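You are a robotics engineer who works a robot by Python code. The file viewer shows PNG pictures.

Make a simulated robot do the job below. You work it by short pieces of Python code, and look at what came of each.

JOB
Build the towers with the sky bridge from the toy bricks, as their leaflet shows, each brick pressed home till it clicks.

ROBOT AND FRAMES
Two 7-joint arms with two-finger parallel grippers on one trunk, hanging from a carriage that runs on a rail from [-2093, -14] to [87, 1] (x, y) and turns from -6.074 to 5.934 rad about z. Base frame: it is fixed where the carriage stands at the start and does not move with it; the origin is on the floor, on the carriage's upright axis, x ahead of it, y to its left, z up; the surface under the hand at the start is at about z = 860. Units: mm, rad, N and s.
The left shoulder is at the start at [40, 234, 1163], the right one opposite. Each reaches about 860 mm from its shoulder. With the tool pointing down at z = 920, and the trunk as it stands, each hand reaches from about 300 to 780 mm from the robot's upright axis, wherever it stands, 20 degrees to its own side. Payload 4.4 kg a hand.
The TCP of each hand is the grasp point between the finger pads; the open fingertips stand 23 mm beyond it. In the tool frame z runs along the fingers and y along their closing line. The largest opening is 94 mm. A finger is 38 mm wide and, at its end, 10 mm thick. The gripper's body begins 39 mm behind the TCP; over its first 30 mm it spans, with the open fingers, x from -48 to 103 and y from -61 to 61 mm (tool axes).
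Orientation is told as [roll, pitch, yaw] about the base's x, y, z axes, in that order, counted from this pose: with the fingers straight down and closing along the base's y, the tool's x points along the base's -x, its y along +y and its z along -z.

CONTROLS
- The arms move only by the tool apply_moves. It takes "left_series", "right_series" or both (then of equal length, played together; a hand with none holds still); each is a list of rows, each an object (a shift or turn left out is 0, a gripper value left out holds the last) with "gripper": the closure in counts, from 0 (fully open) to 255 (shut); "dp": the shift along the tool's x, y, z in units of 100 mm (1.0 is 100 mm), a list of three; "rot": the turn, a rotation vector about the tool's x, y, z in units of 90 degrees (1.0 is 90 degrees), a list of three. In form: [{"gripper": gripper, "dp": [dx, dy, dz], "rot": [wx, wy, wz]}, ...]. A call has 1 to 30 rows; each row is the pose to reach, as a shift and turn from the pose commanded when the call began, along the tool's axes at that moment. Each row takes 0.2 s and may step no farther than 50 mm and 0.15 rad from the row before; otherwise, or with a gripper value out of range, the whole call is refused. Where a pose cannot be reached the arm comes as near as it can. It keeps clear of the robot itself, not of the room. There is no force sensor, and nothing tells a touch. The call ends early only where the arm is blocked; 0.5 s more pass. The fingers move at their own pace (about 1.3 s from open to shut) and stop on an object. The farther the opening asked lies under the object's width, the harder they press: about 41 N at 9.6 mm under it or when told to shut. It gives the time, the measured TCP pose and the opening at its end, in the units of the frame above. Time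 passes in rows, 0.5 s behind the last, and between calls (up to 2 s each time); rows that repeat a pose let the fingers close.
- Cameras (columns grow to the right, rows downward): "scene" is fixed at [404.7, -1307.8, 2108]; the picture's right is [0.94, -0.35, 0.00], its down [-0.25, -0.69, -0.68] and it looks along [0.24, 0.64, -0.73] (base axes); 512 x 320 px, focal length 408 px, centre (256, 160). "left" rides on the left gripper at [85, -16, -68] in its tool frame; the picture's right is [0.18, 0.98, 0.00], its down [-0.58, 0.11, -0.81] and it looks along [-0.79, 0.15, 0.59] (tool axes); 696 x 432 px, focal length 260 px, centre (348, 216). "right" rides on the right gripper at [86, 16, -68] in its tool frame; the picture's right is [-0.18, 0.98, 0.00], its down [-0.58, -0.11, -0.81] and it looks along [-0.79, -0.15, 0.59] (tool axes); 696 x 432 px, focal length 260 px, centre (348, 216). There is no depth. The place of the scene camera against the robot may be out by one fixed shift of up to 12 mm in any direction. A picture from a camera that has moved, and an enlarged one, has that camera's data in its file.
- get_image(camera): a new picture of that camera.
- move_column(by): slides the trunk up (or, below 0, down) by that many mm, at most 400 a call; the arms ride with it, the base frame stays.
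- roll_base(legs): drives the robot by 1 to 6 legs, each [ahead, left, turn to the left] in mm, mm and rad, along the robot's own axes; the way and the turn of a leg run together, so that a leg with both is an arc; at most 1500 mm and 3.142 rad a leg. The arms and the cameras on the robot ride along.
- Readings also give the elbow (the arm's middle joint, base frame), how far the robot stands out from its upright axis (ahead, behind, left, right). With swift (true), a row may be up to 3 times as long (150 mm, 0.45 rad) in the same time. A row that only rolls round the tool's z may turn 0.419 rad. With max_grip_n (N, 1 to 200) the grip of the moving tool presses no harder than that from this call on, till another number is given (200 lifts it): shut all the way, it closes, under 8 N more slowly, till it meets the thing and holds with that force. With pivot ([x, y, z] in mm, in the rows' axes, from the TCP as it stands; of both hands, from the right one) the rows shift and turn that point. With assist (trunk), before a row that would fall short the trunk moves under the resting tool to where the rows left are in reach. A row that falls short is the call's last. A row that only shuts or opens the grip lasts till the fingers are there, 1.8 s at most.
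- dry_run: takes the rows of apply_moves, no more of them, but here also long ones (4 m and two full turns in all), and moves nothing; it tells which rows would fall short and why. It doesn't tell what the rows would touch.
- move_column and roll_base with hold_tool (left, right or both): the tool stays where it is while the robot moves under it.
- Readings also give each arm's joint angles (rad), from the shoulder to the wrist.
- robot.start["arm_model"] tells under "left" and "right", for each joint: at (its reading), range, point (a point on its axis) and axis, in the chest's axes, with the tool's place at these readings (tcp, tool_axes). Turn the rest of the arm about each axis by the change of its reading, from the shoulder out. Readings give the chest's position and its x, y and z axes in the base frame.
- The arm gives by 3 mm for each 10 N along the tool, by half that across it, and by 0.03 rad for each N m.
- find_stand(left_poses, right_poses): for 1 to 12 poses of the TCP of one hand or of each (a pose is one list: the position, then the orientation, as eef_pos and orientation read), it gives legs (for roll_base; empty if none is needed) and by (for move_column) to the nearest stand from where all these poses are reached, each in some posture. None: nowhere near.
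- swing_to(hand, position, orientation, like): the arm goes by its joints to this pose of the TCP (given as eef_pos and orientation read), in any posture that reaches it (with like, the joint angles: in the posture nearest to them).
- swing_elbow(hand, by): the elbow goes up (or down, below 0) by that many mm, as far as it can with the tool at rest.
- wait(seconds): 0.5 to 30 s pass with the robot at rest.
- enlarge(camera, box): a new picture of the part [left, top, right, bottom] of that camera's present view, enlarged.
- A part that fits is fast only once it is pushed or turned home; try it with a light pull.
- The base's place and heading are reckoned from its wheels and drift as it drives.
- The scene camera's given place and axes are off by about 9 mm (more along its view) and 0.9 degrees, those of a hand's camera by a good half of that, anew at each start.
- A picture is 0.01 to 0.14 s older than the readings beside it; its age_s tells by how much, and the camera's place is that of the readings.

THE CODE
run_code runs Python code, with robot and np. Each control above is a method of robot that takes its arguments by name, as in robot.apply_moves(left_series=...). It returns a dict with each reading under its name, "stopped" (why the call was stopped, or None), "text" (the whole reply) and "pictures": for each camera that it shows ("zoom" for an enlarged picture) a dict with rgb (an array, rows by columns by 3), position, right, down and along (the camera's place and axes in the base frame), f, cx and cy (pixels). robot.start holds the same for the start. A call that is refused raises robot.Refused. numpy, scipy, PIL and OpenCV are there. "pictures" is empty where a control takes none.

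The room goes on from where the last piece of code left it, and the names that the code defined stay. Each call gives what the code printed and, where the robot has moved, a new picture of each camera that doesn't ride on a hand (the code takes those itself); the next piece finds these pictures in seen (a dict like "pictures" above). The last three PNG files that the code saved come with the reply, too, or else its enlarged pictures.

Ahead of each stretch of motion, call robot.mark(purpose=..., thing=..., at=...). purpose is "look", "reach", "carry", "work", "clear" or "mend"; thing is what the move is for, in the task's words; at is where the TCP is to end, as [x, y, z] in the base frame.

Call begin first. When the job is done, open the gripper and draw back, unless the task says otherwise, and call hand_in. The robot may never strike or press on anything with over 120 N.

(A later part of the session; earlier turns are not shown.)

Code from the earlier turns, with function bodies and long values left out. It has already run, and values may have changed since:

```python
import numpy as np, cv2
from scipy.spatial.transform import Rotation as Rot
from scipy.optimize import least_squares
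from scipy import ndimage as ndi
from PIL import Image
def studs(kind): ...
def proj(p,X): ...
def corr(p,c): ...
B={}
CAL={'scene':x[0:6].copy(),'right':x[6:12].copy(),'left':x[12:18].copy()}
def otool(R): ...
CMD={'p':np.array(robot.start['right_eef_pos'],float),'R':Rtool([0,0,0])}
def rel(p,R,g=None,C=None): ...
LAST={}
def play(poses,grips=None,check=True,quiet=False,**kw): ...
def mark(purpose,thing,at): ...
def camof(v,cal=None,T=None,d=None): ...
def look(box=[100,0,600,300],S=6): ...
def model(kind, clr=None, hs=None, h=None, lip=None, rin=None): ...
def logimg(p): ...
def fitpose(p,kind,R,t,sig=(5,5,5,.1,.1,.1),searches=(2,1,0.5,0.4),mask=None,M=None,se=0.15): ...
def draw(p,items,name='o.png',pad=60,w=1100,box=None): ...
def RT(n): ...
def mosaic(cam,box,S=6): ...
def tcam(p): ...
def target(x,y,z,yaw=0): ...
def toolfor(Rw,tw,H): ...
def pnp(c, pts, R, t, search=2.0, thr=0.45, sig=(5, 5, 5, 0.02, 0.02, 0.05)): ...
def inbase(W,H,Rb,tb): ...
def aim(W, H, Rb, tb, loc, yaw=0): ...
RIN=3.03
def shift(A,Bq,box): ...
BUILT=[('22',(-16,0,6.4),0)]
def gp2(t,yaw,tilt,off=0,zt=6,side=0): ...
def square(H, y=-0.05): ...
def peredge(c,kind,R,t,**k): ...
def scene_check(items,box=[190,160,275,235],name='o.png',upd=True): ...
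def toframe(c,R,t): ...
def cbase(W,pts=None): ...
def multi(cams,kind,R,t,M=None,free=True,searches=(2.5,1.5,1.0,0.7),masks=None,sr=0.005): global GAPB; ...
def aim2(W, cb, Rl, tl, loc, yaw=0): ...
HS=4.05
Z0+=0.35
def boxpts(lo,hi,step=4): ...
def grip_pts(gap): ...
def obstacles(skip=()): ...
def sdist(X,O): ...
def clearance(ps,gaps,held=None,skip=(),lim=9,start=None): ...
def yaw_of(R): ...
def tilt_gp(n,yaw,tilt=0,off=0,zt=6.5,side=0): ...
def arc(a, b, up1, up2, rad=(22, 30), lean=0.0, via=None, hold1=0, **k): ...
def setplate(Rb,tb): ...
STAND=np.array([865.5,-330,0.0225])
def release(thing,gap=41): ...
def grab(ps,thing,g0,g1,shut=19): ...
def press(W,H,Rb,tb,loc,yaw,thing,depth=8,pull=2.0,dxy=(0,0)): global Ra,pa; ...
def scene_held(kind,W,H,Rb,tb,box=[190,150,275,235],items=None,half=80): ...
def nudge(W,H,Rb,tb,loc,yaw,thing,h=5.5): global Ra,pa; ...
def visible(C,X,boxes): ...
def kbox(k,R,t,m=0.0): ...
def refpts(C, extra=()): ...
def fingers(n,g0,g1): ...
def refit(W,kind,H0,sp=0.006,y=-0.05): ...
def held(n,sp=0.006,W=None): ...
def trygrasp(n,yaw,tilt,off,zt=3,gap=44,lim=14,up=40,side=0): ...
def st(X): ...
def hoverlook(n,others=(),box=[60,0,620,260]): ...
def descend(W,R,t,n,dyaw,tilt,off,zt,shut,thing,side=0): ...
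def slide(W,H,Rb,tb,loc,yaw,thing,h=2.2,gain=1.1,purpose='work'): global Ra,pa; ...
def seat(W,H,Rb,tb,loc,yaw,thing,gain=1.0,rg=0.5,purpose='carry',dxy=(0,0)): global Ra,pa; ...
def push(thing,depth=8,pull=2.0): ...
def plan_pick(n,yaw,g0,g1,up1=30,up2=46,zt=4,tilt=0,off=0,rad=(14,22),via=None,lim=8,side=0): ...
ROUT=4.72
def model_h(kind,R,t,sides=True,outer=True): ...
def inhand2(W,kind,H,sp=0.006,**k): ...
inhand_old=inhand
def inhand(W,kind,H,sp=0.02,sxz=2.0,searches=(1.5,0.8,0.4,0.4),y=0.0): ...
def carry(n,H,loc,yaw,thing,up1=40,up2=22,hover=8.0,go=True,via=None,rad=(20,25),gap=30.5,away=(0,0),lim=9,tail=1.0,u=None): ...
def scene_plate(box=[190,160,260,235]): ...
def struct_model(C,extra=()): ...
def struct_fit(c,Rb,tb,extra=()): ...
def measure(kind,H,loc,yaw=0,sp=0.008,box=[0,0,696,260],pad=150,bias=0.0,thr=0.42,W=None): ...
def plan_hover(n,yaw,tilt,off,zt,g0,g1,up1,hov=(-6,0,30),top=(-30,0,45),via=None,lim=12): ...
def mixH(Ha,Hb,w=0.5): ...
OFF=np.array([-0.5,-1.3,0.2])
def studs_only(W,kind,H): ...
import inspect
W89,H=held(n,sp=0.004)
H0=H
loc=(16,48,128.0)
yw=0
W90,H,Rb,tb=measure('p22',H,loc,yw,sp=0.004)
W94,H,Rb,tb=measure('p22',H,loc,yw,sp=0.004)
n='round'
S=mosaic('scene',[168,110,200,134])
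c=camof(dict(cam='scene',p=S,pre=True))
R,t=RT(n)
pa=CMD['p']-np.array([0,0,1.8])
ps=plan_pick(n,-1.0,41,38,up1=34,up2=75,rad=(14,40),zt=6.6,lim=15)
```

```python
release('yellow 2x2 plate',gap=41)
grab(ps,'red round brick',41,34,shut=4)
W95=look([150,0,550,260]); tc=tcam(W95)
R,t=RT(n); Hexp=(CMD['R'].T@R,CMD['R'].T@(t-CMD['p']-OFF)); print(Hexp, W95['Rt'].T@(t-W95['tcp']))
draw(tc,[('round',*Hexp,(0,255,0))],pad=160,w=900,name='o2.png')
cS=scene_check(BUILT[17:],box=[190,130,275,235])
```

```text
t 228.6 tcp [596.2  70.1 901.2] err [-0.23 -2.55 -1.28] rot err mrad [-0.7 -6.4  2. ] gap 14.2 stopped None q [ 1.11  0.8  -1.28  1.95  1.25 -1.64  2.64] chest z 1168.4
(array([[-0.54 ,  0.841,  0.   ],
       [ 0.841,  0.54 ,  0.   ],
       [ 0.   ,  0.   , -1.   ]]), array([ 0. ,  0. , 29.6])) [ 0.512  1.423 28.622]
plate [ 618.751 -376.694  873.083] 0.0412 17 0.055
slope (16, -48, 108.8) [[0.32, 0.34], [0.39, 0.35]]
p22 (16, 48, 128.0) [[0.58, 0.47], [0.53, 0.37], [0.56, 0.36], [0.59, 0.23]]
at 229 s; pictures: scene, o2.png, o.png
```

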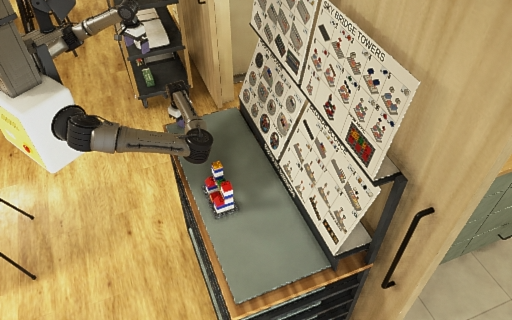

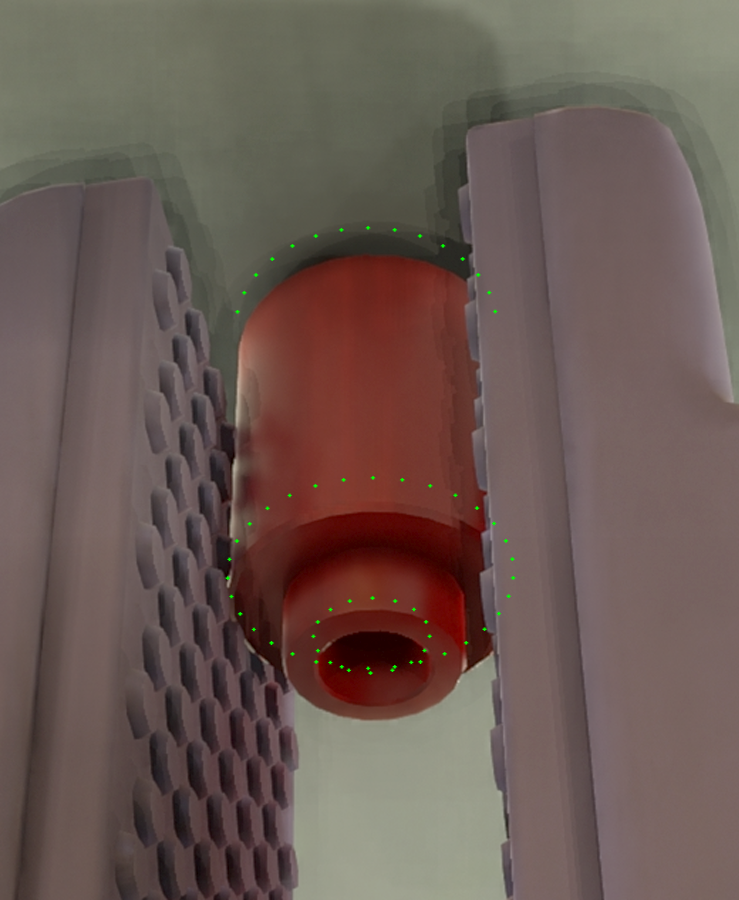

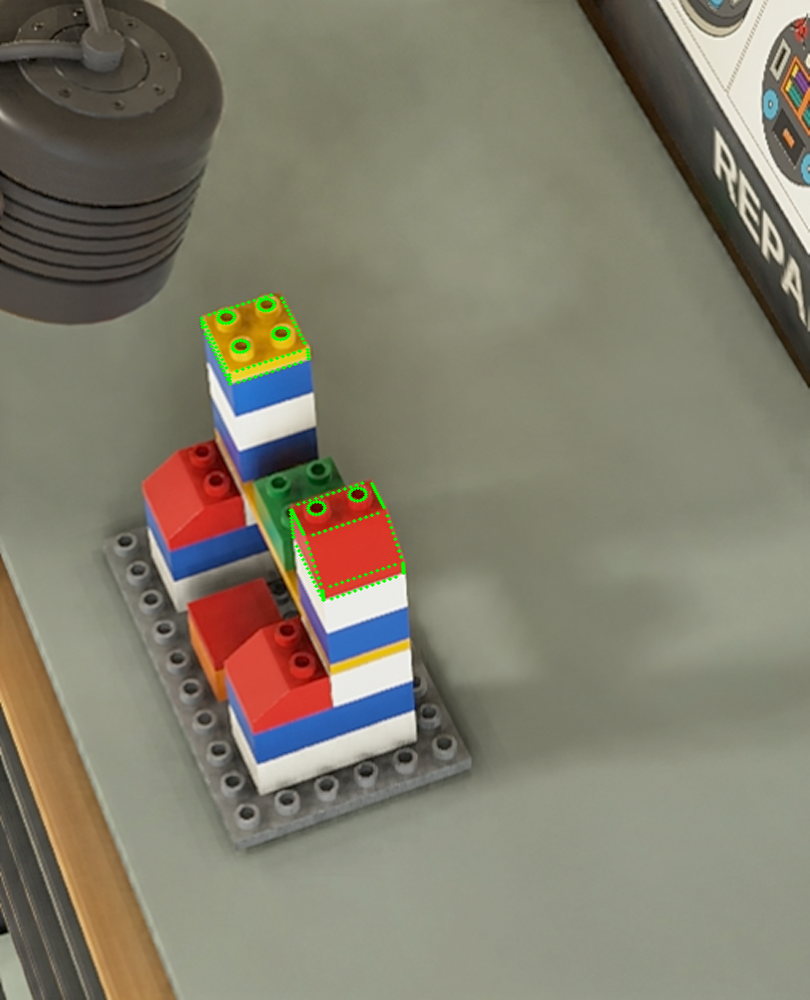

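```python
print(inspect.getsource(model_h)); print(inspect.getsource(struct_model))
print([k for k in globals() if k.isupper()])
print(HS,RIN, globals().get('ROUT'))
M=model('round') if 'model' in globals() else None
print([m.shape for m in M], np.hypot(M[0][:,0],M[0][:,1]).round(2)[::6], M[0][::6,2])
```

```text
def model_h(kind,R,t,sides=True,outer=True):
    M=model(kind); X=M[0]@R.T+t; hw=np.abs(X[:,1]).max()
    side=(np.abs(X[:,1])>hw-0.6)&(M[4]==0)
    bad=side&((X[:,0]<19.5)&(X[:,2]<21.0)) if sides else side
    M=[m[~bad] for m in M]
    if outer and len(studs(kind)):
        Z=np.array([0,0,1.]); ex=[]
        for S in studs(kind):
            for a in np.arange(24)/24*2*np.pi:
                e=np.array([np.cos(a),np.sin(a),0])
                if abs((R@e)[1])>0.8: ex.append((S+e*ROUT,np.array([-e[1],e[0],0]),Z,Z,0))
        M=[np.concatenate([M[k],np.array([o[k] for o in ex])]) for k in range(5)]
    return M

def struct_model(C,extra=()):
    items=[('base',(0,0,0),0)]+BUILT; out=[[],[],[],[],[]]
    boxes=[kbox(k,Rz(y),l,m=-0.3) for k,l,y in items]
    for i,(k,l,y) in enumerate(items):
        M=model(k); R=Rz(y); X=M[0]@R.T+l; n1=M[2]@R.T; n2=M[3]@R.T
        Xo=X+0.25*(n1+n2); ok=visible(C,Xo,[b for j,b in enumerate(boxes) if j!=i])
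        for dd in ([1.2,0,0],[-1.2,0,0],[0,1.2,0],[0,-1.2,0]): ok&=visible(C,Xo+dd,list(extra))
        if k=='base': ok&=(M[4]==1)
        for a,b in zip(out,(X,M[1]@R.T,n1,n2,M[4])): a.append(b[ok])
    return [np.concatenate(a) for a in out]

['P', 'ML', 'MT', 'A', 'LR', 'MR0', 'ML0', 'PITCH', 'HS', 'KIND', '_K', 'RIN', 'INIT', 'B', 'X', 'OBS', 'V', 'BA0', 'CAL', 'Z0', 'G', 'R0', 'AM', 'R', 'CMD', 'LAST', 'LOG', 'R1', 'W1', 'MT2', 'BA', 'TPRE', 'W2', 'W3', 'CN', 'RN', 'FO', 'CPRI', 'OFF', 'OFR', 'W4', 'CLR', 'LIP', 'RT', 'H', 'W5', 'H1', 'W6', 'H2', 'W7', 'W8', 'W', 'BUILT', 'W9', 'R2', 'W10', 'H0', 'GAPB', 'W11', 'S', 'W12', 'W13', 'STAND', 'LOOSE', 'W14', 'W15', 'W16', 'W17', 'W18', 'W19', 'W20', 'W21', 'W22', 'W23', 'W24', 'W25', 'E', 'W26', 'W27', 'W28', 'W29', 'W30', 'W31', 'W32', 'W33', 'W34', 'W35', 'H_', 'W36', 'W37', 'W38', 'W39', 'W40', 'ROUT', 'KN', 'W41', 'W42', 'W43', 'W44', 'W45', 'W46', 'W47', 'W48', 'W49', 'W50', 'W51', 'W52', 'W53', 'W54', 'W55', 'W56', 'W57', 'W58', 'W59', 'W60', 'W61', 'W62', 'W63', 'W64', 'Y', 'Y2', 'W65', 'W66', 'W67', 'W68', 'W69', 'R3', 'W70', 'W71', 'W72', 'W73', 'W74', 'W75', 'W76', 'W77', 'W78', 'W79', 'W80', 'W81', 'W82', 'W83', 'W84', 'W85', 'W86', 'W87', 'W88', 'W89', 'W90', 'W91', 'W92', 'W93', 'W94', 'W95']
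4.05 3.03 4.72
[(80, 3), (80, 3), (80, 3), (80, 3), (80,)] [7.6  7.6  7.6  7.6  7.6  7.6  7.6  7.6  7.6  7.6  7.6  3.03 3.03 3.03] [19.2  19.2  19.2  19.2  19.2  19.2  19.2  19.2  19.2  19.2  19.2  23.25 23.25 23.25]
at 229 s; pictures: none, as the robot has not moved
```

```python
def round_pts(C,R,t,rad,hs=HS,kind='hand'):
    # edge points and tangents of the round brick as seen from C
    c=R.T@(C-t); a0=np.arctan2(c[1],c[0]); dist=np.hypot(c[0],c[1]); P=[];T=[];L=[]
    def arc_(r,z,angs,l):
        for a in np.radians(angs):
            P.append([r*np.cos(a0+a),r*np.sin(a0+a),z]); T.append([-np.sin(a0+a),np.cos(a0+a),0]); L.append(l)
    def sil(r,zs,s,l):
        a=a0+s*np.arccos(r/dist)
        for z in zs: P.append([r*np.cos(a),r*np.sin(a),z]); T.append([0,0,1]); L.append(l)
    return P,T,L,arc_,sil
def round_model(C,R,t,rad,hs,sgn=1):
    P,T,L,arc_,sil=round_pts(C,R,t,rad)
    arc_(rad,0,sgn*np.arange(-42,76,4),0); arc_(rad,19.2,sgn*np.arange(-48,76,4),1)
    arc_(rad,19.2,sgn*np.arange(100,130,5),2); arc_(rad,19.2,-sgn*np.arange(118,132,4),2)
    arc_(ROUT,19.2+hs,np.arange(0,360,10),3); arc_(RIN,19.2+hs,np.arange(0,360,12),4)
    sil(rad,np.arange(1,9,0.8),sgn,5); sil(ROUT,np.arange(19.9,23,0.6),1,6); sil(ROUT,np.arange(19.9,23,0.6),-1,6)
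    return np.array(P)@R.T+t,np.array(T,float)@R.T,np.array(L)
def edge_meas(c,X,T,search,sg=1.0):
    if '_g' not in c: c['_g']=ndi.gaussian_filter(np.log(c['rgb'].astype(np.float32)+20),(sg,sg,0))
    u=proj(c,X); d=proj(c,X+0.05*T)-u; d/=np.linalg.norm(d,axis=1)[:,None]; nn=np.stack([-d[:,1],d[:,0]],1)
    s=np.arange(-search-1,search+1.01,0.25); acc=0
    for o in (-1.5,0,1.5):
        Q=(u[:,None]+nn[:,None]*s[None,:,None]+o*d[:,None]-0.5).astype(np.float32); acc=acc+cv2.remap(c['_g'],Q[...,0],Q[...,1],cv2.INTER_CUBIC)
    g=np.linalg.norm(acc[:,4:]-acc[:,:-4],axis=2)/3; ss=s[2:-2]; k=g.argmax(1); ok=(k>0)&(k<len(ss)-1)&(g.max(1)>0.012); k=np.clip(k,1,len(ss)-2); i=np.arange(len(k))
    dk=0.5*(g[i,k-1]-g[i,k+1])/(g[i,k-1]-2*g[i,k]+g[i,k+1]-1e-9)
    return u+nn*(ss[k]+0.25*dk)[:,None],nn,ok
def fit_round(W,H,sp=0.004,srad=0.2,shs=0.3,rad0=7.75,searches=(10,6,3,2.5),name='o2.png',sgn=1,verbose=True):
    tc=tcam(W); C=tc['position']; x=np.array([*H[1],0,0,rad0,HS])
    def mod(x): return round_model(C,Rot.from_rotvec([x[3],x[4],0]).as_matrix()@H[0],x[:3],x[5],x[6],sgn)
    for s in searches:
        X,T,L=mod(x); U,N,ok=edge_meas(tc,X,T,s)
        def res(x):
            e=((proj(tc,mod(x)[0])-U)*N).sum(1)[ok]/0.5
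            return np.concatenate([np.sign(e)*np.sqrt(np.log1p(e**2)),[x[3]/0.003,x[4]/sp,(x[5]-rad0)/srad,(x[6]-HS)/shs,(x[1]-0.1)/0.3]])
        sol=least_squares(res,x,x_scale=[1,1,1,.01,.01,1,1]); x=sol.x
    sd=np.sqrt(np.diag(np.linalg.inv(sol.jac.T@sol.jac))); X,T,L=mod(x); e=((proj(tc,X)-U)*N).sum(1)
    if verbose: print('round',x.round(3),'sd',sd.round(3),'inl',int((ok&(abs(e)<0.8)).sum()),'/',len(e),{int(l):round(float(np.median(e[(L==l)&ok])),2) for l in set(L) if ((L==l)&ok).any()})
    if name:
        u=proj(tc,X); lo=(u.min(0)-30).astype(int); hi=(u.max(0)+30).astype(int); k=3.2
        im=cv2.resize(W['rgb'][lo[1]:hi[1],lo[0]:hi[0]],None,fx=k,fy=k,interpolation=cv2.INTER_CUBIC); im=np.clip(im.astype(float)*1.3,0,255).astype(np.uint8)
        for q,g_ in zip((u-lo)*k-0.5,ok&(abs(e)<0.8)): cv2.circle(im,(int(q[0]*16),int(q[1]*16)),22,(0,255,0) if g_ else (255,255,0),-1,cv2.LINE_AA,4)
        Image.fromarray(im).save(name)
    return (Rot.from_rotvec([x[3],x[4],0]).as_matrix()@H[0],x[:3].copy()),x
Hs=(np.array([[0,1.,0],[1,0,0],[0,0,-1]]),np.array([-2.0,0.1,28.8]))
Rz_=W95['Rt'].T@np.array([0,0,1.]); print('vertical in tool frame',Rz_)
Hr,xr=fit_round(W95,Hs)
```

```text
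vertical in tool frame [-0.003  0.006 -1.   ]
round [-1.54  -0.114 29.146 -0.005  0.019  7.644  4.043] sd [0.124 0.026 0.127 0.001 0.001 0.02  0.019] inl 86 / 159 {0: -0.08, 1: 0.07, 2: 0.19, 3: 0.21, 4: 0.37, 5: -0.29, 6: -1.3}
at 229 s; pictures: o2.png
```

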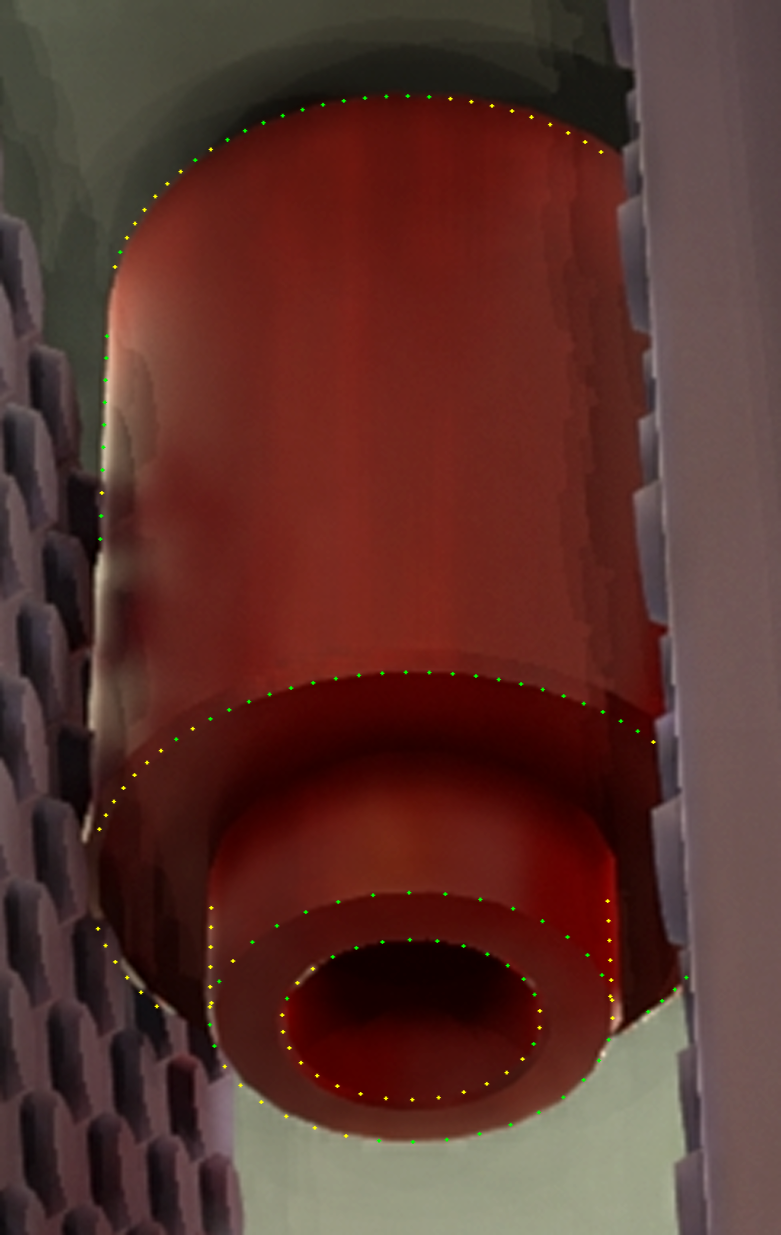

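```python
def stud_cal(W,kind,H):
    tc=tcam(W); out=[]
    for S in studs(kind):
        r_=[]
        for r0 in (ROUT,RIN):
            a=np.radians(np.arange(0,360,6)); E=np.stack([np.cos(a),np.sin(a),0*a],1); T=np.stack([-np.sin(a),np.cos(a),0*a],1)@H[0].T
            x=np.array([0,0,r0])
            def mod(x): return (S+E*x[2]+[x[0],x[1],0])@H[0].T+H[1]
            for s in (6,4,3):
                U,N,ok=edge_meas(tc,mod(x),T,s)
                def res(x):
                    e=((proj(tc,mod(x))-U)*N).sum(1)[ok]/0.6; return np.sign(e)*np.sqrt(np.log1p(e**2))
                x=least_squares(res,x).x
            r_.append(((H[0]@[x[0],x[1],0])[:2].round(2).tolist(),round(x[2],2),int((abs(res(x))<0.9).sum())))
        print((H[0]@S+H[1]).round(1),r_)
Hy=inhand(W90,'p22',H,sp=0.004)[0]; print(Hy[1]); stud_cal(W90,'p22',Hy); stud_cal(W89,'p22',H0)
stud_cal(W95,'round',Hr)
```

```text
[ 0.091  0.121 22.781]
[-7.9 -7.8 12.3] [([0.2, 0.05], np.float64(4.55), 29), ([-0.07, -0.02], np.float64(3.04), 49)]
[ 8.1 -7.9 12.3] [([-0.02, -0.02], np.float64(4.6), 45), ([-0.16, 0.07], np.float64(3.02), 33)]
[-7.8  8.2 12.3] [([0.45, 0.06], np.float64(4.51), 32), ([0.05, 0.0], np.float64(3.04), 48)]
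[ 8.1  8.1 12.4] [([0.07, 0.09], np.float64(4.59), 49), ([-0.11, 0.02], np.float64(3.06), 43)]
[-7.6 -7.9 12.1] [([0.17, 0.07], np.float64(4.51), 35), ([-0.0, 0.07], np.float64(2.92), 43)]
[ 8.4 -7.9 12.2] [([-0.08, 0.08], np.float64(4.6), 38), ([-0.08, 0.07], np.float64(2.91), 41)]
[-7.6  8.1 12.2] [([0.31, 0.11], np.float64(4.49), 33), ([-0.05, 0.02], np.float64(3.04), 38)]
[ 8.4  8.1 12.2] [([-0.01, 0.13], np.float64(4.58), 45), ([-0.0, 0.14], np.float64(2.91), 44)]
[-2.  -0.2  5.9] [([0.04, 0.04], np.float64(4.68), 46), ([0.03, 0.05], np.float64(2.96), 38)]
at 229 s; pictures: none, as the robot has not moved
```

```python
Hv=(Rot.from_rotvec([0,0.003,0]).as_matrix()@Hs[0],np.array([-1.5,0.1,29.1])); print(Hv[0][:,2])
Hr0,xr=fit_round(W95,Hv,sp=0.0003,searches=(6,4,3,2.5))
print('tcp above mat',W95['tcp'][2]-Z0, LAST['right_eef_pos'] if 'right_eef_pos' in LAST else '')
loc=(24,56,134.4); yw=0
Hc=(Hv[0],np.array([Hr0[1][0],0.05,Hr0[1][2]]))
print(otool(toolfor(*target(*loc,yw),Hc)[1]))
ps=carry(n,Hc,loc,yw,'red round brick',up1=75,up2=16,rad=(50,16),via=(630,-230,1062),go=False,gap=14.2,lim=25)
for p in ps: print(p[0].round(1),np.round(otool(p[1]),2))
print(robot.dry_run(right_series=[rel(*p) for p in ps[:30]])['text'])
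```

```text
[-0.003  0.    -1.   ]
round [-3.588 -0.21  31.092 -0.01   0.     7.993  4.577] sd [0.093 0.024 0.088 0.001 0.    0.018 0.022] inl 110 / 159 {0: -0.02, 1: 0.08, 2: 1.31, 3: 0.12, 4: 0.3, 5: -0.35}
tcp above mat 28.61417802697099 [596.2, 70.1, 901.2]
[-0.    -0.003 -1.53 ]
tool [ 640.222 -316.077 1038.563] [-0.    -0.003 -1.53 ]
rows 17 clearances {('finger', 'mat'): (11.5, 0.3), ('brick', 'mat'): (3.3, 0.3), ('brick', 'built18 studs'): (3.9, 17), ('brick', 'built18'): (8.0, 17), ('brick', 'built16 studs'): (10.4, 17), ('finger', 'built18 studs'): (12.0, 17), ('brick', 'built16'): (14.4, 17), ('finger', 'built18'): (16.1, 17), ('finger', 'built16 studs'): (18.4, 17), ('finger', 'built16'): (22.5, 17)}
[596.4  72.6 917.2] [ 0.  0. -1.]
[596.7  70.1 945.2] [ 0.  0. -1.]
[599.4  45.5 977.6] [-0.   -0.   -1.02]
[604.    4.7 996.4] [-0.   -0.   -1.06]
[ 608.8  -38.7 1008.6] [-0.  -0.  -1.1]
[ 613.6  -82.1 1020.7] [-0.   -0.   -1.14]
[ 618.4 -125.6 1032.8] [-0.   -0.   -1.17]
[ 623.2 -169.  1045. ] [-0.   -0.   -1.21]
[ 628.2 -212.7 1056.1] [-0.   -0.   -1.24]
[ 632.5 -249.4 1062.5] [-0.   -0.   -1.33]
[ 635.7 -275.1 1064.3] [-0.   -0.   -1.45]
[ 638.2 -295.2 1062.5] [ 0.   -0.   -1.53]
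[ 639.8 -307.8 1055.4] [ 0.   -0.   -1.53]
[ 640.3 -311.8 1050.9] [-0.   -0.   -1.53]
[ 640.6 -313.7 1048.4] [-0.   -0.   -1.53]
[ 640.7 -314.5 1047.1] [-0.   -0.   -1.53]
[ 640.7 -314.8 1046.4] [-0.   -0.   -1.53]
every row is in reach
at 229 s; pictures: scene, o2.png
```

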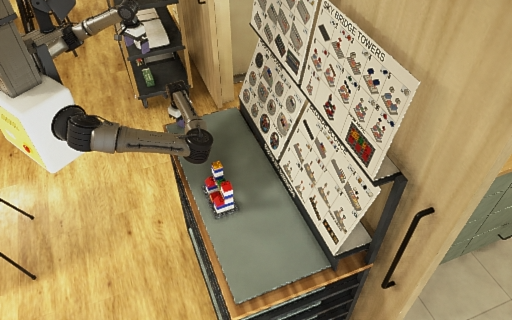

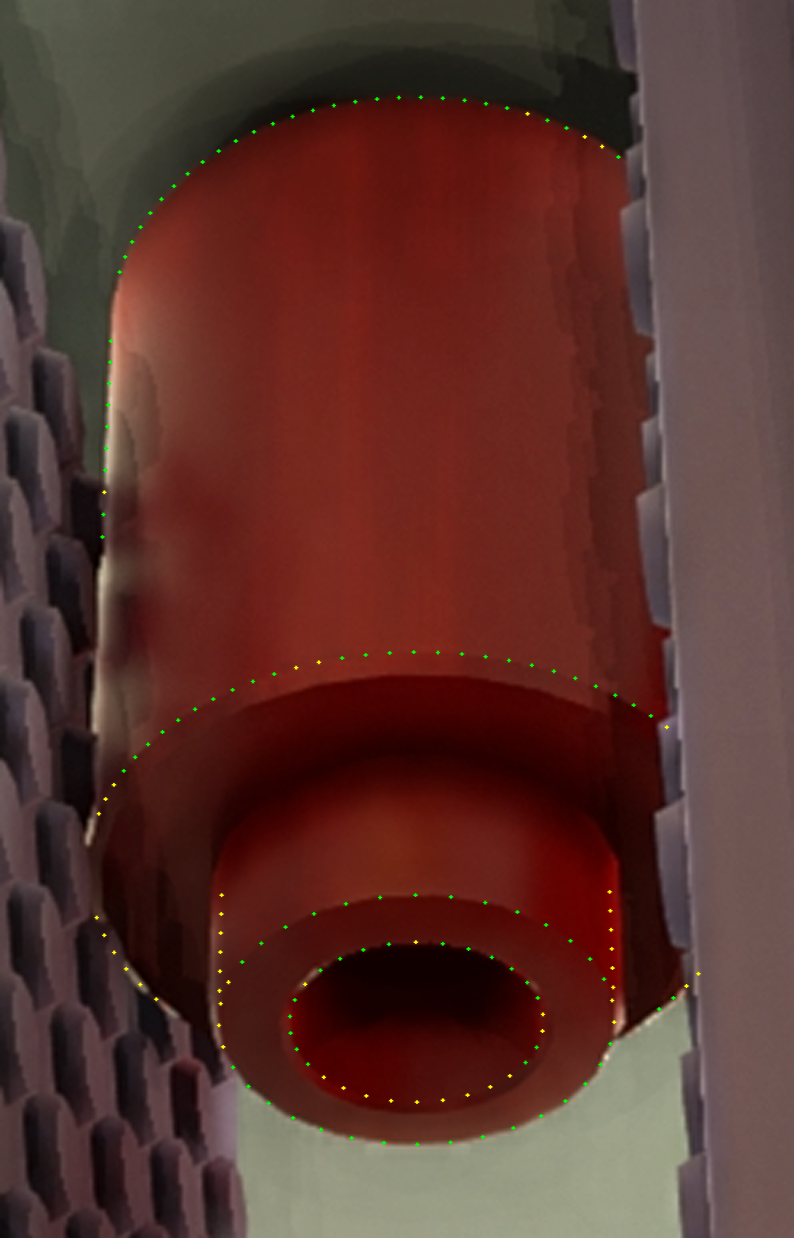

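```python
def round_model(C,R,t,rad,hs,ch,cb,ro,sgn=1):
    P,T,L,arc_,sil=round_pts(C,R,t,rad)
    arc_(rad,cb,sgn*np.arange(-42,76,4),0); arc_(rad-ch,19.2,sgn*np.arange(-48,60,4),1); arc_(rad,19.2-ch,sgn*np.arange(-40,60,4),7)
    arc_(rad-ch,19.2,sgn*np.arange(105,130,5),2); arc_(rad-ch,19.2,-sgn*np.arange(120,134,4),2)
    arc_(ro,19.2+hs,np.arange(0,360,10),3)
    sil(rad,np.arange(1.5,9,0.8),sgn,5)
    return np.array(P)@R.T+t,np.array(T,float)@R.T,np.array(L)
def fit_round(W,H,sp=0.004,g0=(7.85,HS,0.35,0.0,4.65),sg=(0.15,0.3,0.1,0.001,0.15),searches=(3,2.5,2,2),name='o2.png',sgn=1,verbose=True,sz=5):
    tc=tcam(W); C=tc['position']; x=np.array([*H[1],0,0,*g0])
    def mod(x): return round_model(C,Rot.from_rotvec([x[3],x[4],0]).as_matrix()@H[0],x[:3],*x[5:],sgn)
    for s in searches:
        X,T,L=mod(x); U,N,ok=edge_meas(tc,X,T,s)
        def res(x):
            e=((proj(tc,mod(x)[0])-U)*N).sum(1)[ok]/0.5
            return np.concatenate([np.sign(e)*np.sqrt(np.log1p(e**2)),[x[3]/0.003,x[4]/sp,(x[1]-0.1)/0.1,(x[2]-H[1][2])/sz],(x[5:]-g0)/np.array(sg)])
        sol=least_squares(res,x,x_scale=[1,1,1,.01,.01,1,1,1,1,1]); x=sol.x
    sd=np.sqrt(np.diag(np.linalg.inv(sol.jac.T@sol.jac))); X,T,L=mod(x); e=((proj(tc,X)-U)*N).sum(1)
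    if verbose: print('round',x.round(3),'cost',round(sol.cost,1),'inl',int((ok&(abs(e)<0.8)).sum()),'/',len(e),{int(l):round(float(np.median(e[(L==l)&ok])),2) for l in set(L) if ((L==l)&ok).any()})
    if name:
        u=proj(tc,X); lo=(u.min(0)-30).astype(int); hi=(u.max(0)+30).astype(int); k=3.2
        im=cv2.resize(W['rgb'][lo[1]:hi[1],lo[0]:hi[0]],None,fx=k,fy=k,interpolation=cv2.INTER_CUBIC); im=np.clip(im.astype(float)*1.3,0,255).astype(np.uint8)
        for q,g_ in zip((u-lo)*k-0.5,ok&(abs(e)<0.8)): cv2.circle(im,(int(q[0]*16),int(q[1]*16)),22,(0,255,0) if g_ else (255,255,0),-1,cv2.LINE_AA,4)
        Image.fromarray(im).save(name)
    return (Rot.from_rotvec([x[3],x[4],0]).as_matrix()@H[0],x[:3].copy()),x
for cb in (0,0.35):
  for sp in (0.0003,0.02):
    Hr1,xr=fit_round(W95,(Hv[0],np.array([-1.9,0.0,29.3])),sp=sp,g0=(7.85,HS,0.35,cb,4.65),searches=(4,3,2.5,2,2))
```

```text
round [-1.773  0.076 29.11  -0.01   0.     7.852  4.081  0.361  0.     4.619] cost 30.5 inl 126 / 137 {0: 0.03, 1: -0.0, 2: 0.21, 3: 0.03, 5: -0.32, 7: 0.05}
round [-2.034  0.049 29.396 -0.011  0.003  7.887  4.103  0.361  0.     4.643] cost 30.2 inl 126 / 137 {0: 0.09, 1: -0.01, 2: 0.13, 3: 0.02, 5: -0.3, 7: 0.04}
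round [-0.18   0.305 27.725 -0.01   0.     7.711  4.011  0.354  0.35   4.537] cost 32.7 inl 124 / 137 {0: 0.01, 1: 0.02, 2: 0.15, 3: 0.04, 5: -0.22, 7: 0.06}
round [-0.643  0.258 28.237 -0.011  0.006  7.775  4.042  0.355  0.35   4.582] cost 31.2 inl 123 / 137 {0: 0.07, 1: 0.02, 2: 0.07, 3: -0.01, 5: -0.18, 7: 0.02}
at 229 s; pictures: o2.png
```

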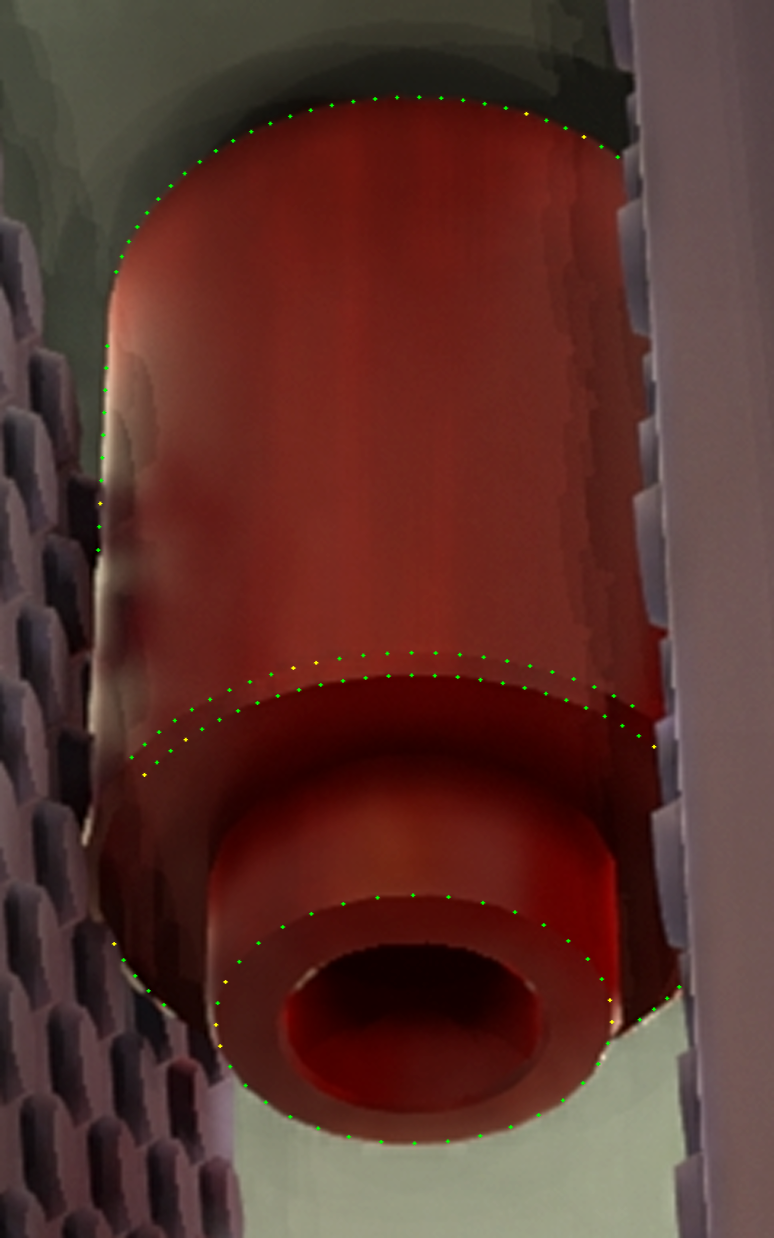

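```python
Hc=(Hv[0],np.array([-1.6,0.1,28.95])); H0=Hc
ps=carry(n,Hc,loc,yw,'red round brick',up1=75,up2=16,rad=(50,16),via=(630,-230,1058),go=True,gap=14.2,lim=6)
W96,H,Rb,tb=measure('round',Hc,loc,yw)
Hr2,xr=fit_round(W96,Hc,sp=0.002,searches=(4,3,2.5,2,2),name=None)
print(inbase(W96,Hr2,Rb,tb)[0]-loc)
out,d=scene_held('round',W96,H,Rb,tb,box=[190,130,275,235],half=60)
```

```text
tool [ 640.255 -318.071 1036.427] [-0.    -0.003 -1.53 ]
rows 17 clearances {('brick', 'mat'): (5.5, 0.3), ('brick', 'built18 studs'): (3.9, 17)}
t 232.3 tcp [ 640.3 -317.1 1044.1] err [-0.45 -0.33 -0.13] rot err mrad [-2.  -1.1  4.6] gap 14.2 stopped None q [ 1.17  1.82 -1.13  2.02  1.67 -1.57  2.3 ] chest z 1165.1
plate [ 621.  -378.   872.1] [ 0.002 -0.001  0.043] studs 15 edges 420 / 626 sd [0.038 0.03  0.057]
in hand [-1.6   0.1  28.95] shift 0 0 / 0 sd [0. 0. 0.]
BRICK - TARGET [-1.3   0.58  7.6 ] [-0.005 -0.002  0.001] (by studs [-1.45  0.22  6.99] ) pic tcp-cmd [ 0.1 -2.3 -1.1]
round [-2.03   0.019 29.333 -0.008  0.001  7.887  4.075  0.345  0.     4.635] cost 27.3 inl 121 / 137 {0: 0.06, 1: -0.01, 2: 0.16, 3: -0.0, 5: -0.15, 7: 0.03}
[-1.376  0.149  7.221]
scene plate [ 618.75 -376.68  873.08] 17 0.05
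farther along the hand camera ray by [-0.92]
at 232 s; pictures: scene, o.png, o2.png
```

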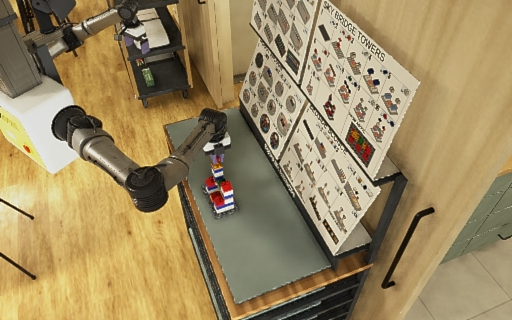

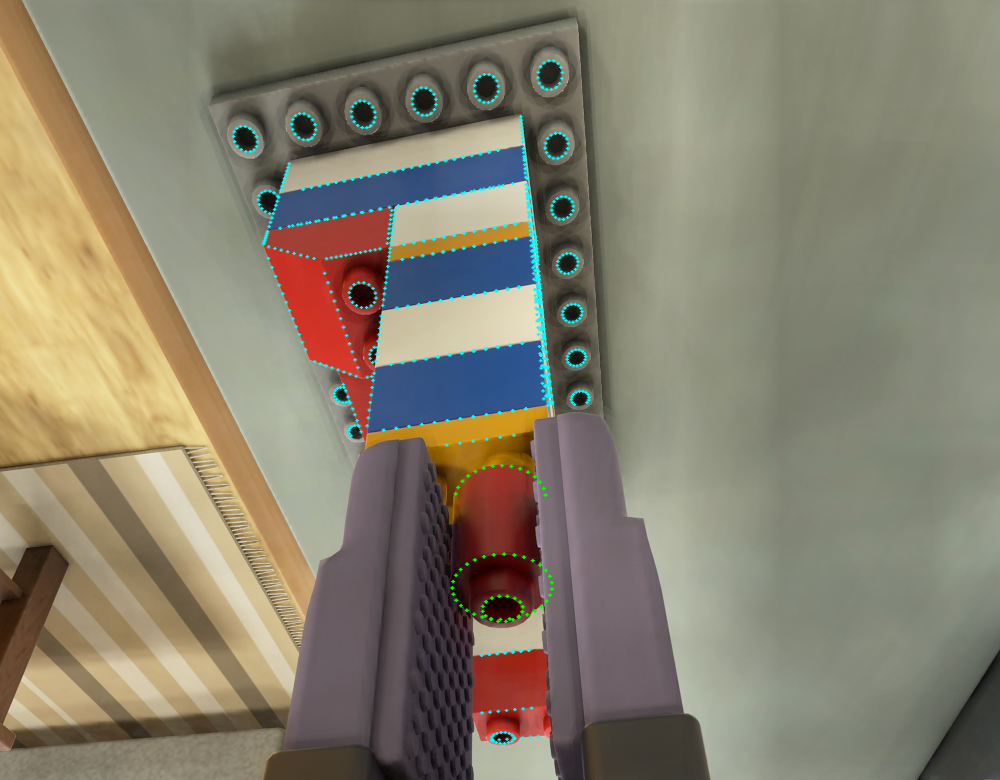

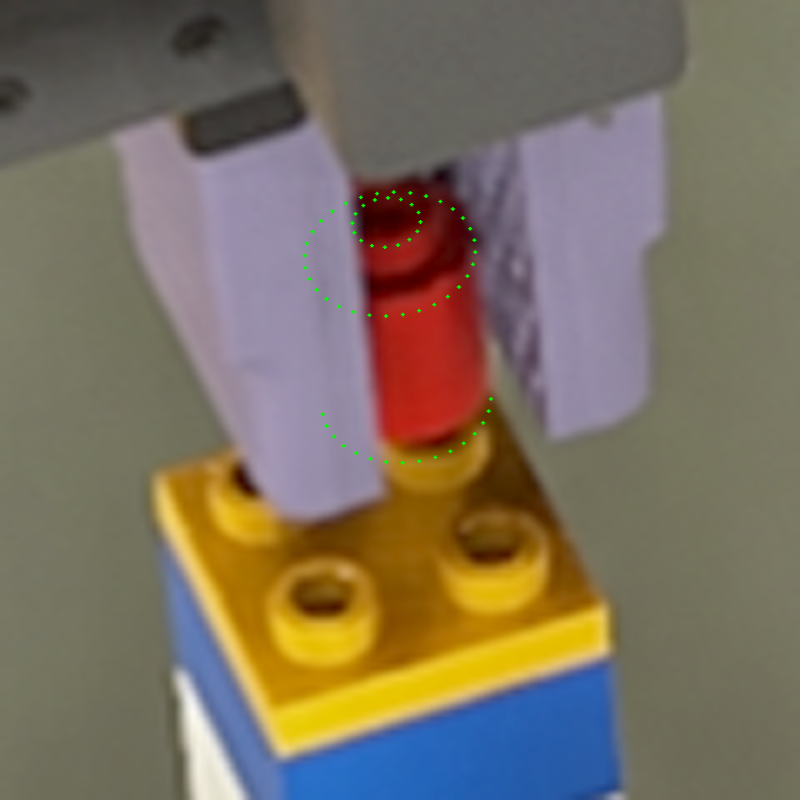

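```python
def scene_frame(box=[190,130,275,235]):
    S=mosaic('scene',box); cs=camof(dict(cam='scene',p=S,pre=True))
    Rs,ts,i1=pnp(cs,studs('base'),*RT('base'),search=2.5,thr=0.33,sig=(3,3,.01,1e-4,1e-4,.05)); return toframe(cs,Rs,ts)
def shiftfit(c,X,T,searches=(4,2.5,2),sg=0.8,sc=0.4):
    x=np.zeros(2)
    for s in searches:
        c2=dict(c); c2.pop('_g',None); c2['cx']=c['cx']+x[0]; c2['cy']=c['cy']+x[1]
        U,N,ok=edge_meas(c2,X,T,s,sg=sg)
        def res(x):
            e=((proj(c,X)+x-U)*N).sum(1)[ok]/sc; return np.concatenate([np.sign(e)*np.sqrt(np.log1p(e**2)),x/10])
        x=least_squares(res,x).x
    return x,int((abs(res(x)[:-2])<0.9).sum()),len(X)
def yp_model(C,which=((8,-8),(-8,-8))):
    X=[];T=[]
    for sx,sy in which:
        for r in (RIN,):
            for a in np.radians(np.arange(0,360,15)): X.append([16+sx+r*np.cos(a),48+sy+r*np.sin(a),134.4+HS]); T.append([-np.sin(a),np.cos(a),0])
    return np.array(X),np.array(T)
def tri_round(W,H,Rb,tb,name='o2.png'):
    s=scene_frame(); Rl=Rb.T@W['Rt']@H[0]; tl=Rb.T@(W['Rt']@H[1]+W['tcp']-tb); C=s['position']
    Xp,Tp=yp_model(C); xp,a,b=shiftfit(s,Xp,Tp); print('plate rings shift',xp.round(2),a,b)
    xs=np.arange(2,31,1.); Xe=np.array([[x,32.1,z] for z in (134.2,128.0,108.8) for x in xs]); Te=np.tile([1.,0,0],(len(Xe),1))
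    zs=np.arange(92,133,1.5); Xv=np.array([[x,32.1,z] for x in (31.9,) for z in zs]); Tv=np.tile([0,0,1.],(len(Xv),1))
    xe,a,b=shiftfit(s,np.vstack([Xe,Xv]),np.vstack([Te,Tv])); print('tower edges shift',xe.round(2),a,b)
    out={}
    for nm in ('bottom','top'):
        P,T,L,arc_,sil=round_pts(C,np.eye(3),tl,7.85)
        if nm=='bottom': arc_(7.85,0.15,np.arange(-5,75,4),0)
        else: arc_(7.6,19.1,np.arange(-5,75,4),1)
        sil(7.85,np.arange(3,17,1.),1,5)
        X=np.array(P)+tl; xr,a,b=shiftfit(s,X,np.array(T,float),searches=(5,3,2)); print(nm,'shift',xr.round(2),a,b); out[nm]=(X,xr)
    d=Rb.T@(W['Rt']@H[1]+W['tcp']-corr(W,CAL['right'])['position']); d/=np.linalg.norm(d)
    J=np.stack([proj(s,tl+d)-proj(s,tl),proj(s,tl+[1,0,0])-proj(s,tl)],1)
    for nm in out:
        for ref in (xp,xe):
            q=np.linalg.solve(J,out[nm][1]-ref); print(nm,'along ray, x:',q.round(2),'-> brick-target',(tl+q[0]*d-loc).round(2))
    u=proj(s,tl).astype(int); lo=u-[50,60]; k=8; im=cv2.resize(s['rgb'][lo[1]:lo[1]+130,lo[0]:lo[0]+100],None,fx=k,fy=k,interpolation=cv2.INTER_CUBIC)
    for X,x in [(Xp,xp),(Xe,xe),(Xv,xe)]+list(out.values()):
        for q in (proj(s,X)+x-lo)*k-0.5: cv2.circle(im,(int(q[0]*16),int(q[1]*16)),22,(0,255,0),-1,cv2.LINE_AA,4)
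    Image.fromarray(im).save(name); return d
d=tri_round(W96,H,Rb,tb)
```

```text
plate rings shift [ 0.94 -1.64] 26 48
tower edges shift [ 0.24 -1.25] 85 115
bottom shift [-1.18 -0.71] 21 34
top shift [-1.4  -2.83] 26 34
bottom along ray, x: [ 0.15 -1.38] -> brick-target [-1.31  0.48  7.49]
bottom along ray, x: [ 0.06 -0.92] -> brick-target [-1.3   0.54  7.56]
top along ray, x: [-1.11 -1.26] -> brick-target [-1.19  1.34  8.41]
top along ray, x: [-1.21 -0.79] -> brick-target [-1.18  1.4   8.48]
at 232 s; pictures: o2.png
```

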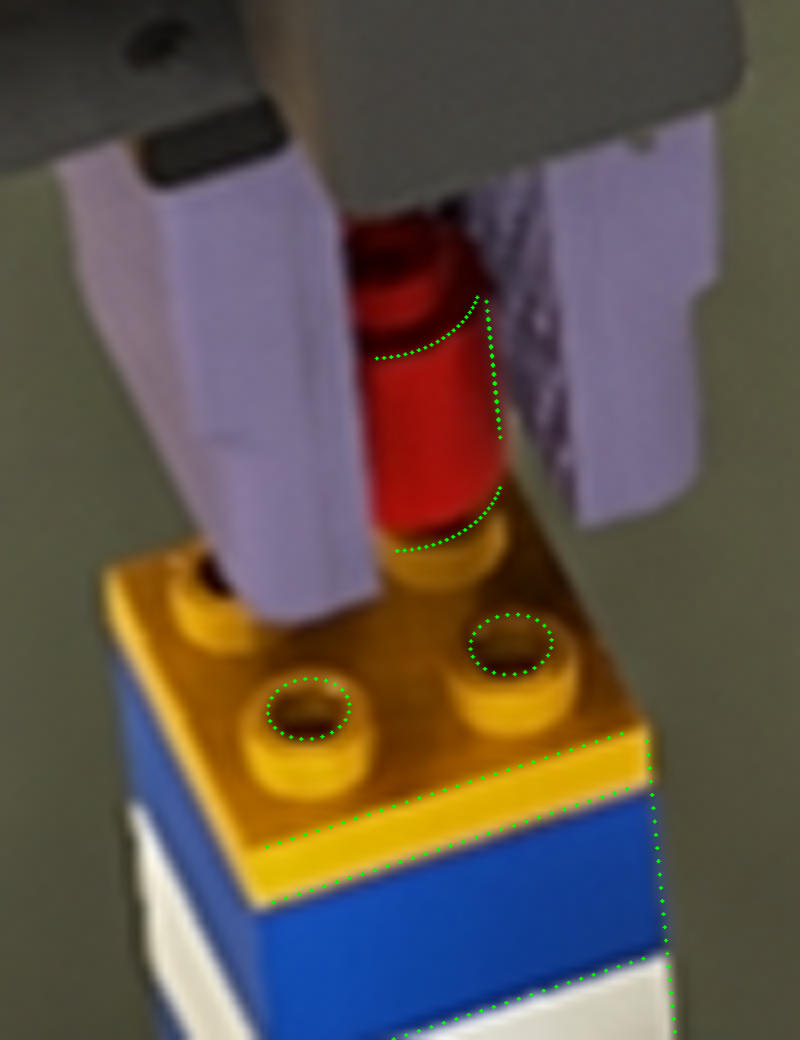

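```python
def shiftfit(c,X,T,searches=(2.5,2,1.5),sg=0.7,sc=0.4,x0=(0,0),wt=(1,1,1)):
    x=np.array(x0,float); g=ndi.gaussian_filter(c['rgb'].astype(np.float32)*np.array(wt,np.float32)/100,(sg,sg,0))
    for s in searches:
        c2=dict(c); c2['_g']=g; c2['cx']=c['cx']+x[0]; c2['cy']=c['cy']+x[1]
        U,N,ok=edge_meas(c2,X,T,s,sg=sg)
        def res(x):
            e=((proj(c,X)+x-U)*N).sum(1)[ok]/sc; return np.concatenate([np.sign(e)*np.sqrt(np.log1p(e**2)),(x-x0)/[0.7,10]])
        x=least_squares(res,x).x
    return x,int((abs(res(x)[:-2])<0.9).sum()),len(X)
def tri_round(W,H,Rb,tb,name='o2.png',x0=(-0.3,-3)):
    s=scene_frame(); Rl=Rb.T@W['Rt']@H[0]; tl=Rb.T@(W['Rt']@H[1]+W['tcp']-tb); C=s['position']
    Xp,Tp=yp_model(C); xp,a,b=shiftfit(s,Xp,Tp,x0=(0.3,-1)); print('plate rings shift',xp.round(2),a,b)
    xs=np.arange(2,31,1.); Xe=np.array([[x,32.1,z] for z in (134.2,128.0,108.8) for x in xs]); Te=np.tile([1.,0,0],(len(Xe),1))
    zs=np.arange(92,133,1.5); Xv=np.array([[x,32.1,z] for x in (31.9,) for z in zs]); Tv=np.tile([0,0,1.],(len(Xv),1))
    xe,a,b=shiftfit(s,np.vstack([Xe,Xv]),np.vstack([Te,Tv]),x0=(0.3,-1)); print('tower edges shift',xe.round(2),a,b)
    out={}
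    for nm in ('bottom','top'):
        P,T,L,arc_,sil=round_pts(C,np.eye(3),tl,7.85)
        if nm=='bottom': arc_(7.85,0.15,np.arange(-5,75,4),0)
        else: arc_(7.6,19.1,np.arange(-5,55,4),1)
        sil(7.85,np.arange(3,13,1.),1,5)
        X=np.array(P)+tl; xr,a,b=shiftfit(s,X,np.array(T,float),x0=x0); print(nm,'shift',xr.round(2),a,b); out[nm]=(X,xr)
    d=Rb.T@(W['Rt']@H[1]+W['tcp']-corr(W,CAL['right'])['position']); d/=np.linalg.norm(d)
    J=np.stack([proj(s,tl+d)-proj(s,tl),proj(s,tl+[1,0,0])-proj(s,tl)],1)
    for nm in out:
        for ref in (xp,xe):
            q=np.linalg.solve(J,out[nm][1]-ref); print(nm,'along ray, x:',q.round(2),'-> brick-target',(tl+q[0]*d-loc).round(2))
    u=proj(s,tl).astype(int); lo=u-[50,60]; k=8; im=cv2.resize(s['rgb'][lo[1]:lo[1]+130,lo[0]:lo[0]+100],None,fx=k,fy=k,interpolation=cv2.INTER_CUBIC)
    for X,x in [(Xp,xp),(Xe,xe),(Xv,xe)]+list(out.values()):
        for q in (proj(s,X)+x-lo)*k-0.5: cv2.circle(im,(int(q[0]*16),int(q[1]*16)),22,(0,255,0),-1,cv2.LINE_AA,4)
    Image.fromarray(im).save(name); return d
d=tri_round(W96,H,Rb,tb)
# the yellow plate's own place in the hand picture, against the model
c=corr(W96,CAL['right']); cc=toframe(c,Rb,tb)
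for nm,X,T in [('yellow top',[[x,63.9,134.25] for x in np.arange(17,29,.5)],[1,0,0]),('yellow/blue',[[x,63.9,128.0] for x in np.arange(2,29,.5)],[1,0,0]),('blue/white',[[x,63.9,108.8] for x in np.arange(2,29,.5)],[1,0,0]),('front edge',[[0.1,63.9,z] for z in np.arange(110,131,.5)],[0,0,1]),('back edge',[[31.9,63.9,z] for z in np.arange(110,131,.5)],[0,0,1])]:
    X=np.array(X,float); T=np.tile(np.array(T,float),(len(X),1)); U,N,ok=edge_meas(cc,X,T,5); e=((U-proj(cc,X))*N).sum(1)
    dv=np.array([0,1.,0]) if T[0,0] else np.array([1.,0,0]); k_=((proj(cc,X+dv)-proj(cc,X))*N).sum(1)
    print(nm,'as shift in','y' if T[0,0] else 'x',np.percentile((e/k_)[ok],[25,50,75]).round(2))
```

```text
plate rings shift [ 0.88 -1.24] 26 48
tower edges shift [ 0.26 -0.99] 112 115
bottom shift [-0.96 -3.03] 23 30
top shift [-1.03 -2.91] 25 25
bottom along ray, x: [-1.36 -0.89] -> brick-target [-1.17  1.51  8.59]
bottom along ray, x: [-1.4  -0.49] -> brick-target [-1.16  1.53  8.62]
top along ray, x: [-1.31 -0.95] -> brick-target [-1.17  1.47  8.55]
top along ray, x: [-1.34 -0.54] -> brick-target [-1.17  1.49  8.58]
yellow top as shift in y [-0.33 -0.31 -0.28]
yellow/blue as shift in y [-0.36 -0.31 -0.27]
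blue/white as shift in y [-0.37 -0.35 -0.33]
front edge as shift in x [0.42 0.44 0.45]
back edge as shift in x [0.08 0.1  0.11]
at 232 s; pictures: o2.png
```

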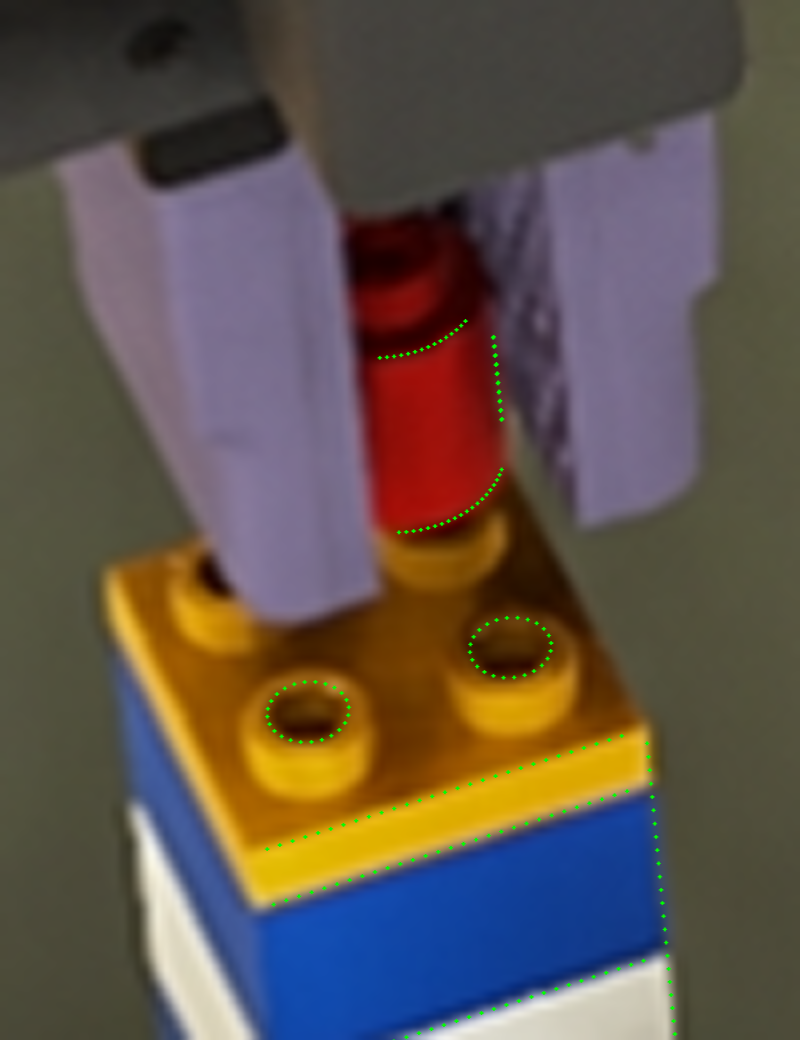

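```python
Hc=(Hv[0],np.array([-0.64,0.22,28.15])); TG=np.array(loc)+[0.27,-0.12,0]
print(inbase(W96,Hc,Rb,tb)[0]-TG)
p,R=aim(W96,Hc,Rb,tb,TG,yw)
rv=Rot.from_matrix(R@CMD['R'].T).as_rotvec(); print(rv); Ra=CMD['R'].copy()
pa=p+R@Hc[1]-Ra@Hc[1]; print('correction',pa-CMD['p'])
mark('carry','red round brick',pa+OFF); play([(pa+[0,0,6.5],Ra),(pa+[0,0,5.0],Ra)])
W97,H,Rb,tb=measure('round',Hc,loc,yw)
print('to stud',inbase(W97,Hc,Rb,tb)[0]-TG)
```

```text
[-1.449  1.668  8.393]
[ 0.005  0.002 -0.001]
correction [ 1.526 -1.589 -8.394]
t 233.0 tcp [ 642.5 -318.8 1041. ] err [ 0.22 -0.44  0.17] rot err mrad [-2.  -1.1  4.6] gap 14.2 stopped None q [ 1.16  1.82 -1.14  2.02  1.67 -1.56  2.3 ] chest z 1165.1
plate [ 620.4 -376.7  873.2] [0.002 0.001 0.043] studs 15 edges 424 / 621 sd [0.036 0.029 0.056]
in hand [-0.64  0.22 28.15] shift 0 0 / 0 sd [0. 0. 0.]
BRICK - TARGET [ 0.12 -0.15  5.62] [-0.005 -0.002  0.001] (by studs [ 0.   -0.54  5.26] ) pic tcp-cmd [-0.3 -0.9  0.6]
to stud [-0.151 -0.028  5.625]
at 233 s; pictures: scene, o.png
```

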